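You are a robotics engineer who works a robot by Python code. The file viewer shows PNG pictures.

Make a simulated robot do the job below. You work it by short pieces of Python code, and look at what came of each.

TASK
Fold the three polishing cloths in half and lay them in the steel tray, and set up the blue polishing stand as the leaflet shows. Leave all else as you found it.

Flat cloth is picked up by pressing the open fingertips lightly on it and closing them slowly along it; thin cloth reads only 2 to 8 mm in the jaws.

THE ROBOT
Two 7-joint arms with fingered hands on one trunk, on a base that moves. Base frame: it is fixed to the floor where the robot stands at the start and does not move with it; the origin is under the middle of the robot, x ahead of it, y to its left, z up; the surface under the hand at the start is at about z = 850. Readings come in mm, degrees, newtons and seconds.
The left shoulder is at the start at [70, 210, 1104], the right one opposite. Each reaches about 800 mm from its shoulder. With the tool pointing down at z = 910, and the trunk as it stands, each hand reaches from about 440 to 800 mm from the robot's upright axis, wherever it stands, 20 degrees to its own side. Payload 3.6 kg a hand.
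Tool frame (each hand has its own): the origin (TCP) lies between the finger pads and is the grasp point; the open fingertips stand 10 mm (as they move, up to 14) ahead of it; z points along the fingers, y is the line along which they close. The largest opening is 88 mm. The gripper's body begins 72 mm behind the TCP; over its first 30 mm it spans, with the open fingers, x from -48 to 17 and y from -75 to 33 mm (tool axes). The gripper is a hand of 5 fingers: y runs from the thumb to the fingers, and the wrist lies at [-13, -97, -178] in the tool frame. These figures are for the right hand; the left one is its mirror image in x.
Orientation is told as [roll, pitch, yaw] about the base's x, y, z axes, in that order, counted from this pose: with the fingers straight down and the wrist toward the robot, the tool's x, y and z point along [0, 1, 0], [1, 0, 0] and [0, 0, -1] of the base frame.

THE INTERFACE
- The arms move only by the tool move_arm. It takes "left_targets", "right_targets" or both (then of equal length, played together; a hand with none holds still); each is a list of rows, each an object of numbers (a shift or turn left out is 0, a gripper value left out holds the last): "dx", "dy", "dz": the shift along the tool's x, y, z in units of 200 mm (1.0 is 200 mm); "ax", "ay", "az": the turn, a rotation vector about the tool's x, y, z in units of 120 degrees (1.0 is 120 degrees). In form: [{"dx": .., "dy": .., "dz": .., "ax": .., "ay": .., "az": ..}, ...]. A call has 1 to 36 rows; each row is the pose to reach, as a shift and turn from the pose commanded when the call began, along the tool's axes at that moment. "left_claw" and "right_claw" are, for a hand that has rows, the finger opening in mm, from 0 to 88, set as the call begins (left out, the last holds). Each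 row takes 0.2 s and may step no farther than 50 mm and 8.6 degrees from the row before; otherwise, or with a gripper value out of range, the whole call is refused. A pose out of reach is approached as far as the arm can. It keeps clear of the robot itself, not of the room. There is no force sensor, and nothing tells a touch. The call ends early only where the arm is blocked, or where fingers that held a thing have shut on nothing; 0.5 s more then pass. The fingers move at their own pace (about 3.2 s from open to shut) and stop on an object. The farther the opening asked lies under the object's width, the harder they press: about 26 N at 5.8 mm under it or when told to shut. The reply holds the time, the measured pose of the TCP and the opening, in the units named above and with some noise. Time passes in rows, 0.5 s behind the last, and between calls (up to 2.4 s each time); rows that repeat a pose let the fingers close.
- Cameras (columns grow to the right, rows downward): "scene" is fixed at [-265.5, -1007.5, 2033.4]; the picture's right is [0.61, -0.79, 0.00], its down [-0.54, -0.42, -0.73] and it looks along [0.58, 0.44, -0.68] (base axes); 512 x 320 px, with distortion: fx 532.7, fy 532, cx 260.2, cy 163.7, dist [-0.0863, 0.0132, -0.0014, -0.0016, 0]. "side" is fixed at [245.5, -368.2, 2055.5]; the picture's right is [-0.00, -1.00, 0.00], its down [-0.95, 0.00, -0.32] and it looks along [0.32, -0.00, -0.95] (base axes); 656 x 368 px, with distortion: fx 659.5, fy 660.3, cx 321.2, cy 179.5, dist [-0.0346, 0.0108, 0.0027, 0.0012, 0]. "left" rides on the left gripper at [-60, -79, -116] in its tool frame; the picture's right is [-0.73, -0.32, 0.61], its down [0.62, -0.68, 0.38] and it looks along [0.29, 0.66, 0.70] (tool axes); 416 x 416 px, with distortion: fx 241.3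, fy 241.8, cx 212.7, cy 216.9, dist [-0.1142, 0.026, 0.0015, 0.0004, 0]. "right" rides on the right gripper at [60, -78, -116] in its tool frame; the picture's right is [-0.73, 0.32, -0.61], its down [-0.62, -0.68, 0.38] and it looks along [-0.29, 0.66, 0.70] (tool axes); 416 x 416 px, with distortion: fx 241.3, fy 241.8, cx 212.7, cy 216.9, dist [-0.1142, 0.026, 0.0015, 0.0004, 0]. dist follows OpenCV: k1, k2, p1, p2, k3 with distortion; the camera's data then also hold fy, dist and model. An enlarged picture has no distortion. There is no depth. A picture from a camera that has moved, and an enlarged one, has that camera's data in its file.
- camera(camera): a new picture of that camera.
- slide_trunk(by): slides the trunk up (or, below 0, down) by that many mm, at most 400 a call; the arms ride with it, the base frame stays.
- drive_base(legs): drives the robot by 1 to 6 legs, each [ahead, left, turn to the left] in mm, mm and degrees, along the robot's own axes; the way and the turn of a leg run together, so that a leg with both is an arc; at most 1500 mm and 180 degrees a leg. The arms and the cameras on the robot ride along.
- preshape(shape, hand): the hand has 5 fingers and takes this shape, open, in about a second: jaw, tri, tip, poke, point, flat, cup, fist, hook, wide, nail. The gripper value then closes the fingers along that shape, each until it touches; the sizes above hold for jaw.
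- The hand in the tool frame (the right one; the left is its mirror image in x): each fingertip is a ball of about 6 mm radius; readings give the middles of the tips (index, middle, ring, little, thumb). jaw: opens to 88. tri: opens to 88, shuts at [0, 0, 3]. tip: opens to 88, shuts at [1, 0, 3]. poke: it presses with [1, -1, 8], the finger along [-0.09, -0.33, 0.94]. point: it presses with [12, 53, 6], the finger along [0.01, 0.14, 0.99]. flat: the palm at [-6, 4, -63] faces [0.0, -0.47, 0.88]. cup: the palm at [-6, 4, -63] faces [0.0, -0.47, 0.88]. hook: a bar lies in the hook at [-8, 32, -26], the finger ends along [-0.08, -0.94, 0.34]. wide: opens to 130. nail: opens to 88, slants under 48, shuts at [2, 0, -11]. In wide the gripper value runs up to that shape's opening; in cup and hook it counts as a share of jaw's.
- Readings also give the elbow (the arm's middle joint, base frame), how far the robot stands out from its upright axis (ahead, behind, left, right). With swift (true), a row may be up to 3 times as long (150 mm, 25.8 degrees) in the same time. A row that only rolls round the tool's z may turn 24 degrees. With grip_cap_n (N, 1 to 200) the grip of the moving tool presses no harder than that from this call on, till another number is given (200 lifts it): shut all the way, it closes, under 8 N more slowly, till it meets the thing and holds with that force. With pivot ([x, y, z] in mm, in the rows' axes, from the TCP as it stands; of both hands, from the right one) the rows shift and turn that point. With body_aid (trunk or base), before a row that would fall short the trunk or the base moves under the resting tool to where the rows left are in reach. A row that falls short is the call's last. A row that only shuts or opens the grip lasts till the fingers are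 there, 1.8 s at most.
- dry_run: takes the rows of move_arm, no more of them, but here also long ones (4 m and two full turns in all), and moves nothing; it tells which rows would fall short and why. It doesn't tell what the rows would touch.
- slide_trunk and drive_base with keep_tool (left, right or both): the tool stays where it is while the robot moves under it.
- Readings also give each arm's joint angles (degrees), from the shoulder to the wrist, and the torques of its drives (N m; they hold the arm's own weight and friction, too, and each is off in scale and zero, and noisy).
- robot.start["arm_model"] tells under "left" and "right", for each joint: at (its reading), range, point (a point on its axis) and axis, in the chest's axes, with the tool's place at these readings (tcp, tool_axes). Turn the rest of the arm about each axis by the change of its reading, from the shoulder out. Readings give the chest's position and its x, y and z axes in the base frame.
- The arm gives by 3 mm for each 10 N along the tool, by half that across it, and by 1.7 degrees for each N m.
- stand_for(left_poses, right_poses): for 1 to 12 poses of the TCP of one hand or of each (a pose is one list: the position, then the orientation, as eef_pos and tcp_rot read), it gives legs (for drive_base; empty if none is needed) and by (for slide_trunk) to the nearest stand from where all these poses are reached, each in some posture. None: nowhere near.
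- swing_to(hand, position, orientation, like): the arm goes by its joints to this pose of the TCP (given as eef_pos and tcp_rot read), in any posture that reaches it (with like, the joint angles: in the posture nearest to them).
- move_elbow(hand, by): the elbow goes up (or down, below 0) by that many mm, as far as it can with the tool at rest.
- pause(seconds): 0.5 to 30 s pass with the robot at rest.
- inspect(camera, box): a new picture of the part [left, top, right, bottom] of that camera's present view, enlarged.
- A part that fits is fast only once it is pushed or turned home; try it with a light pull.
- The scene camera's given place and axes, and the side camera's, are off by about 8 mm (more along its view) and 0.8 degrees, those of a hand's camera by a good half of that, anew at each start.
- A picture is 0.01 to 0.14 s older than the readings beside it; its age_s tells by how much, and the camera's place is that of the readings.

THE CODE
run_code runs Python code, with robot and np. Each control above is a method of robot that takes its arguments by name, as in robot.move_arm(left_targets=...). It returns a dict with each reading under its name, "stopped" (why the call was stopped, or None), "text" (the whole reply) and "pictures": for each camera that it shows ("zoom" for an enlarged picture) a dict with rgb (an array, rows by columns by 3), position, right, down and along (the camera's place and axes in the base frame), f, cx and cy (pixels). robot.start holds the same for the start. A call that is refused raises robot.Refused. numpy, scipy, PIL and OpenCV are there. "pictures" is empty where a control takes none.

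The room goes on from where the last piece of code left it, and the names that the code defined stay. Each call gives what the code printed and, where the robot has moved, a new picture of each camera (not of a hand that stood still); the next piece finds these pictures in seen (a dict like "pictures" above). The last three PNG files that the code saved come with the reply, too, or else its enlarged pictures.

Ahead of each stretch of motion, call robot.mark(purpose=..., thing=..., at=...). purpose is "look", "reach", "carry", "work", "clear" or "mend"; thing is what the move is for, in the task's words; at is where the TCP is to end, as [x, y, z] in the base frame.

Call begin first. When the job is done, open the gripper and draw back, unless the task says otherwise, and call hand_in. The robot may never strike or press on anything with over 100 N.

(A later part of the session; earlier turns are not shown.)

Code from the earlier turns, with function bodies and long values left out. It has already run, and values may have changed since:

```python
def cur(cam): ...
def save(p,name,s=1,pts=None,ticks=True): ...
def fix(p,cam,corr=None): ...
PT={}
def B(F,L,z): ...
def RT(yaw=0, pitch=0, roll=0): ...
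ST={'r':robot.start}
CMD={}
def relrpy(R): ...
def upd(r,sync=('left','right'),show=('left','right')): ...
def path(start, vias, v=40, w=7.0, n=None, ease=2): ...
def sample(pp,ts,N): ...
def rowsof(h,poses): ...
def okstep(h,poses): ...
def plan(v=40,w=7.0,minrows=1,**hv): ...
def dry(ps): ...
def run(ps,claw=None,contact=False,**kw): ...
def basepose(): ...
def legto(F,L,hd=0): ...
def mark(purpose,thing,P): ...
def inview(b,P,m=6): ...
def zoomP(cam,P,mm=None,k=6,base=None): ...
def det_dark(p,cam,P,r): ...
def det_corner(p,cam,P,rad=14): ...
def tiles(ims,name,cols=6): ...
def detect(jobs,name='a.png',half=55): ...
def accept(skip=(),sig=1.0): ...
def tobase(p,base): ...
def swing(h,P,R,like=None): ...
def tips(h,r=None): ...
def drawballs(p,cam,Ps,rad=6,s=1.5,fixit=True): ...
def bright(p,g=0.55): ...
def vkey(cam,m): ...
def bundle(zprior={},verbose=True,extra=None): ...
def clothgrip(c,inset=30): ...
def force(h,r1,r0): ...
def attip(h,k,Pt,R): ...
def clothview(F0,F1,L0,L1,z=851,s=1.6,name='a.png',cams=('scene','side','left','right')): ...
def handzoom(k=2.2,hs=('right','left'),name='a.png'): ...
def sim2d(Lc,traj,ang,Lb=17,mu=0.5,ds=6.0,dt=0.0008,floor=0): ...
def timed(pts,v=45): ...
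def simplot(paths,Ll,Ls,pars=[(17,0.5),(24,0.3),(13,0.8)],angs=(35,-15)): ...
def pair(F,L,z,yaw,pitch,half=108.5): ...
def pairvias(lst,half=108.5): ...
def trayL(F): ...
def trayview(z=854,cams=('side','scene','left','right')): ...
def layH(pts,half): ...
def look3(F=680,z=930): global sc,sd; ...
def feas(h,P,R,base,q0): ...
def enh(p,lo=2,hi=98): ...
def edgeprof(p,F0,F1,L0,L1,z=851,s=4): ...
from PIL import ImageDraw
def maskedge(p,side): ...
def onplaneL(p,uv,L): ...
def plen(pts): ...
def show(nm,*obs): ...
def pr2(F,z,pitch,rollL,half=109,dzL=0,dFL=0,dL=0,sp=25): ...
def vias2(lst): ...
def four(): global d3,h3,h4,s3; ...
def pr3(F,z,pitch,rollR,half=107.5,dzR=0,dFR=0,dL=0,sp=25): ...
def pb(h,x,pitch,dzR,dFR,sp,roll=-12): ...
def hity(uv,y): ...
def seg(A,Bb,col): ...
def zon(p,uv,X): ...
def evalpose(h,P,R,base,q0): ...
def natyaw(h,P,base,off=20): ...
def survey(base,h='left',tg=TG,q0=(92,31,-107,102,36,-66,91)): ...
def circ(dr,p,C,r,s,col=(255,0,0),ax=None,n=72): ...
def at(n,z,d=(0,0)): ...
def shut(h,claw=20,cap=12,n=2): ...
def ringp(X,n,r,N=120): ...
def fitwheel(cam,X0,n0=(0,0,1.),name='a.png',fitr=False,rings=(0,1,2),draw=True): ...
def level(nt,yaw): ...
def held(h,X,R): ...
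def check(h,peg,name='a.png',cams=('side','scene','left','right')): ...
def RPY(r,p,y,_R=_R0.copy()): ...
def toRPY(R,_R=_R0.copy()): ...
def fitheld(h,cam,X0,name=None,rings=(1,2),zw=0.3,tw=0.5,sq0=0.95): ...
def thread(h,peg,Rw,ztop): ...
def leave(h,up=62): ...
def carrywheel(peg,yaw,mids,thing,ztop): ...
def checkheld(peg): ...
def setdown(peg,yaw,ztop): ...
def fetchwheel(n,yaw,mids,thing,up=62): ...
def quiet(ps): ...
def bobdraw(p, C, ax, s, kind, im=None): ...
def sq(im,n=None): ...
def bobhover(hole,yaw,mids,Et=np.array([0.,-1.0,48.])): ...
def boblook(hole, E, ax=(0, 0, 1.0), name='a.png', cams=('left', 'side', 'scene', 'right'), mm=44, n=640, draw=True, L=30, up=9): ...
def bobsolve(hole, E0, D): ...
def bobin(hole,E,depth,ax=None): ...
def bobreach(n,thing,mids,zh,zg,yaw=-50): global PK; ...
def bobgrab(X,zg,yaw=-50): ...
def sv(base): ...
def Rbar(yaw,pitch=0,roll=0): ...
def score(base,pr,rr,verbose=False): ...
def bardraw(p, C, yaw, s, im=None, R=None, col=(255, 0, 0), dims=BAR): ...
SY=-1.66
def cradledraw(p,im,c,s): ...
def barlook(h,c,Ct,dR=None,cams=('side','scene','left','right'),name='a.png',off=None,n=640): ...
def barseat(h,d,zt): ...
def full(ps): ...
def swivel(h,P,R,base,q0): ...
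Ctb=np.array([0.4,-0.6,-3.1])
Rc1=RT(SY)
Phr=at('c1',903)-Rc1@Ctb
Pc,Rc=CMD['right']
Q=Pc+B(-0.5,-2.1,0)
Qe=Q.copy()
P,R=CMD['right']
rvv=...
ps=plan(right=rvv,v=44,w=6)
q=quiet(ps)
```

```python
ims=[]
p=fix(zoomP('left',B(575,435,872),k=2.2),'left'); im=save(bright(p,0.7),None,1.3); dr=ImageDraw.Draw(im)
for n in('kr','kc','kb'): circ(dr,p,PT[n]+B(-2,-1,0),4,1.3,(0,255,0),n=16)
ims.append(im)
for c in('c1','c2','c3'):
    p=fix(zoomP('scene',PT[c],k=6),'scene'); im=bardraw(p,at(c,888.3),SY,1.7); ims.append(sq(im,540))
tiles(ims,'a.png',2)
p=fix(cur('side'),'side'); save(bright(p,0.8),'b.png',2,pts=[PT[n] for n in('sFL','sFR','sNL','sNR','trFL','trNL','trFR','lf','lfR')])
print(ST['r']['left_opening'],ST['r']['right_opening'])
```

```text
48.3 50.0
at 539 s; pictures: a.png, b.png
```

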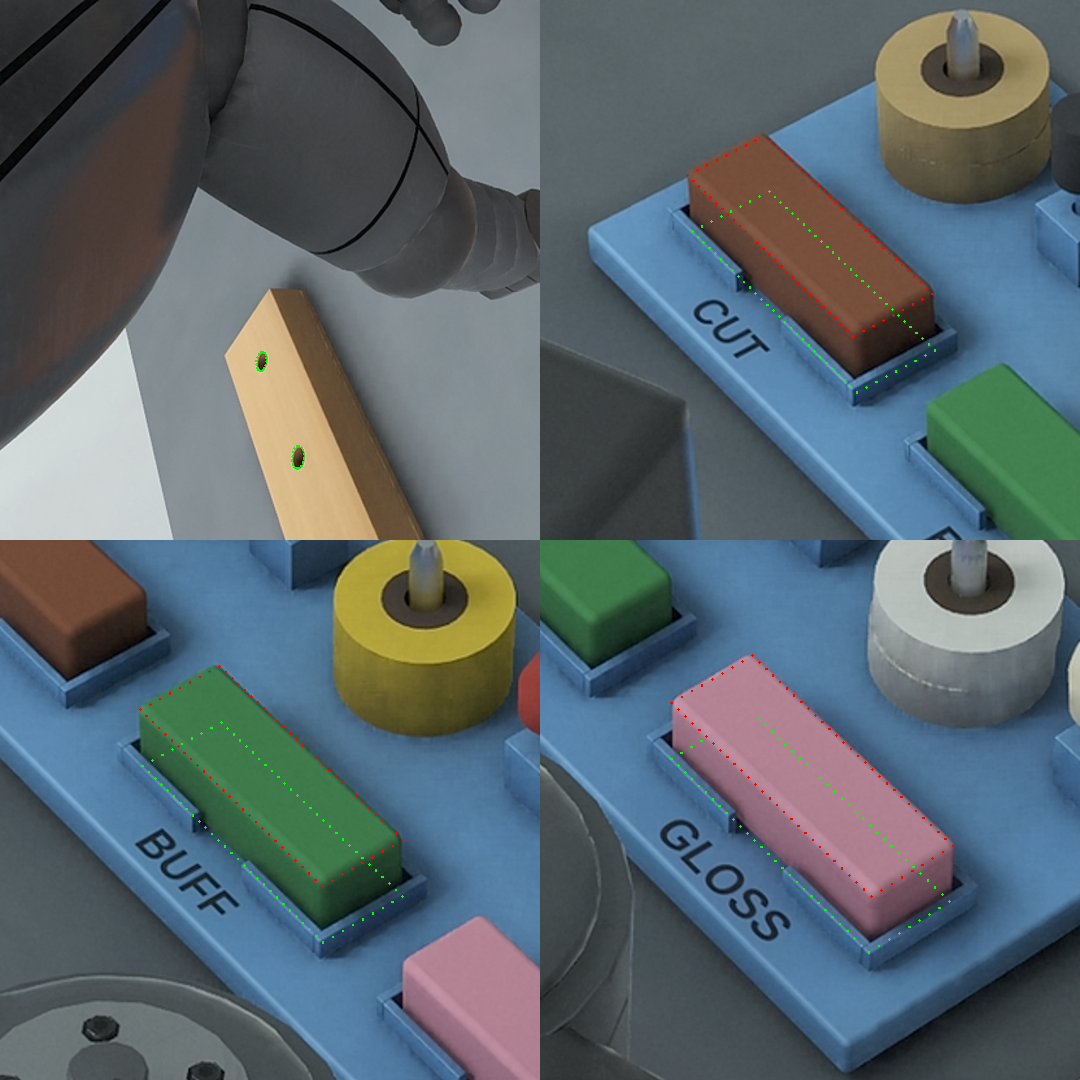

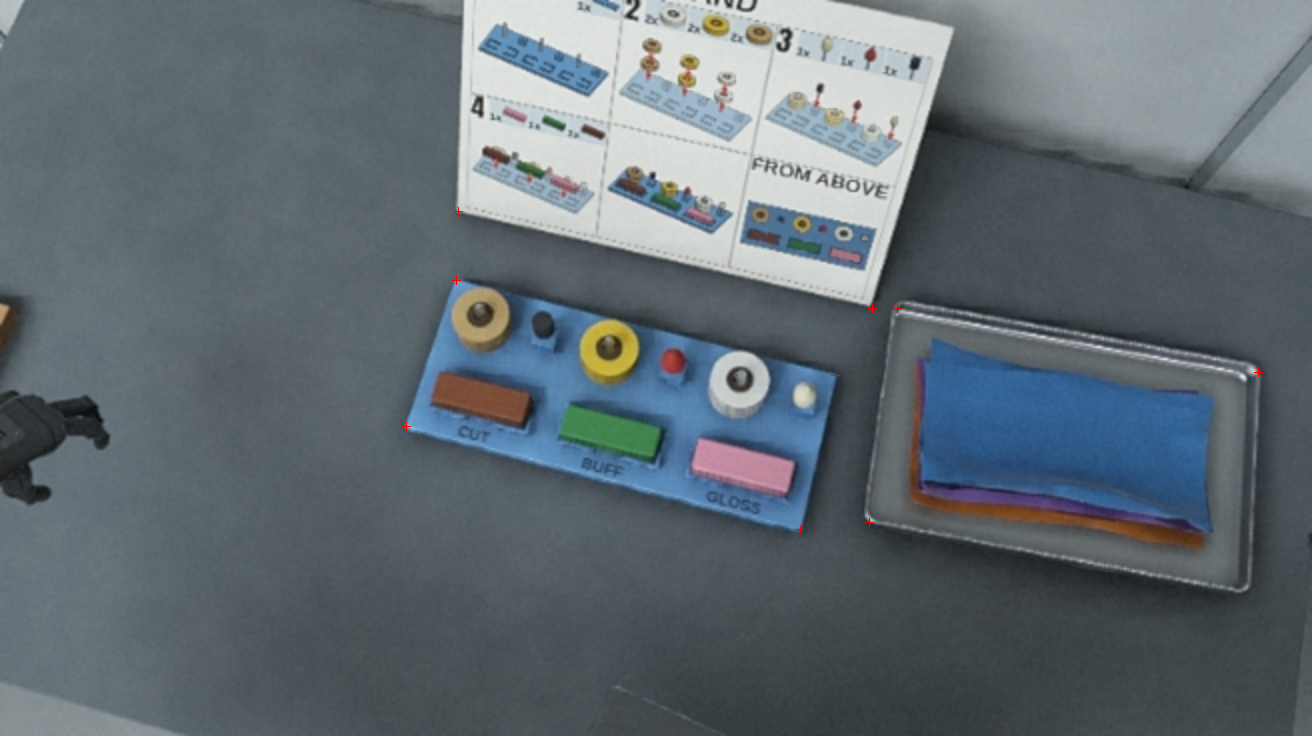

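Request:
hand_in()

```text
Handed in.
```

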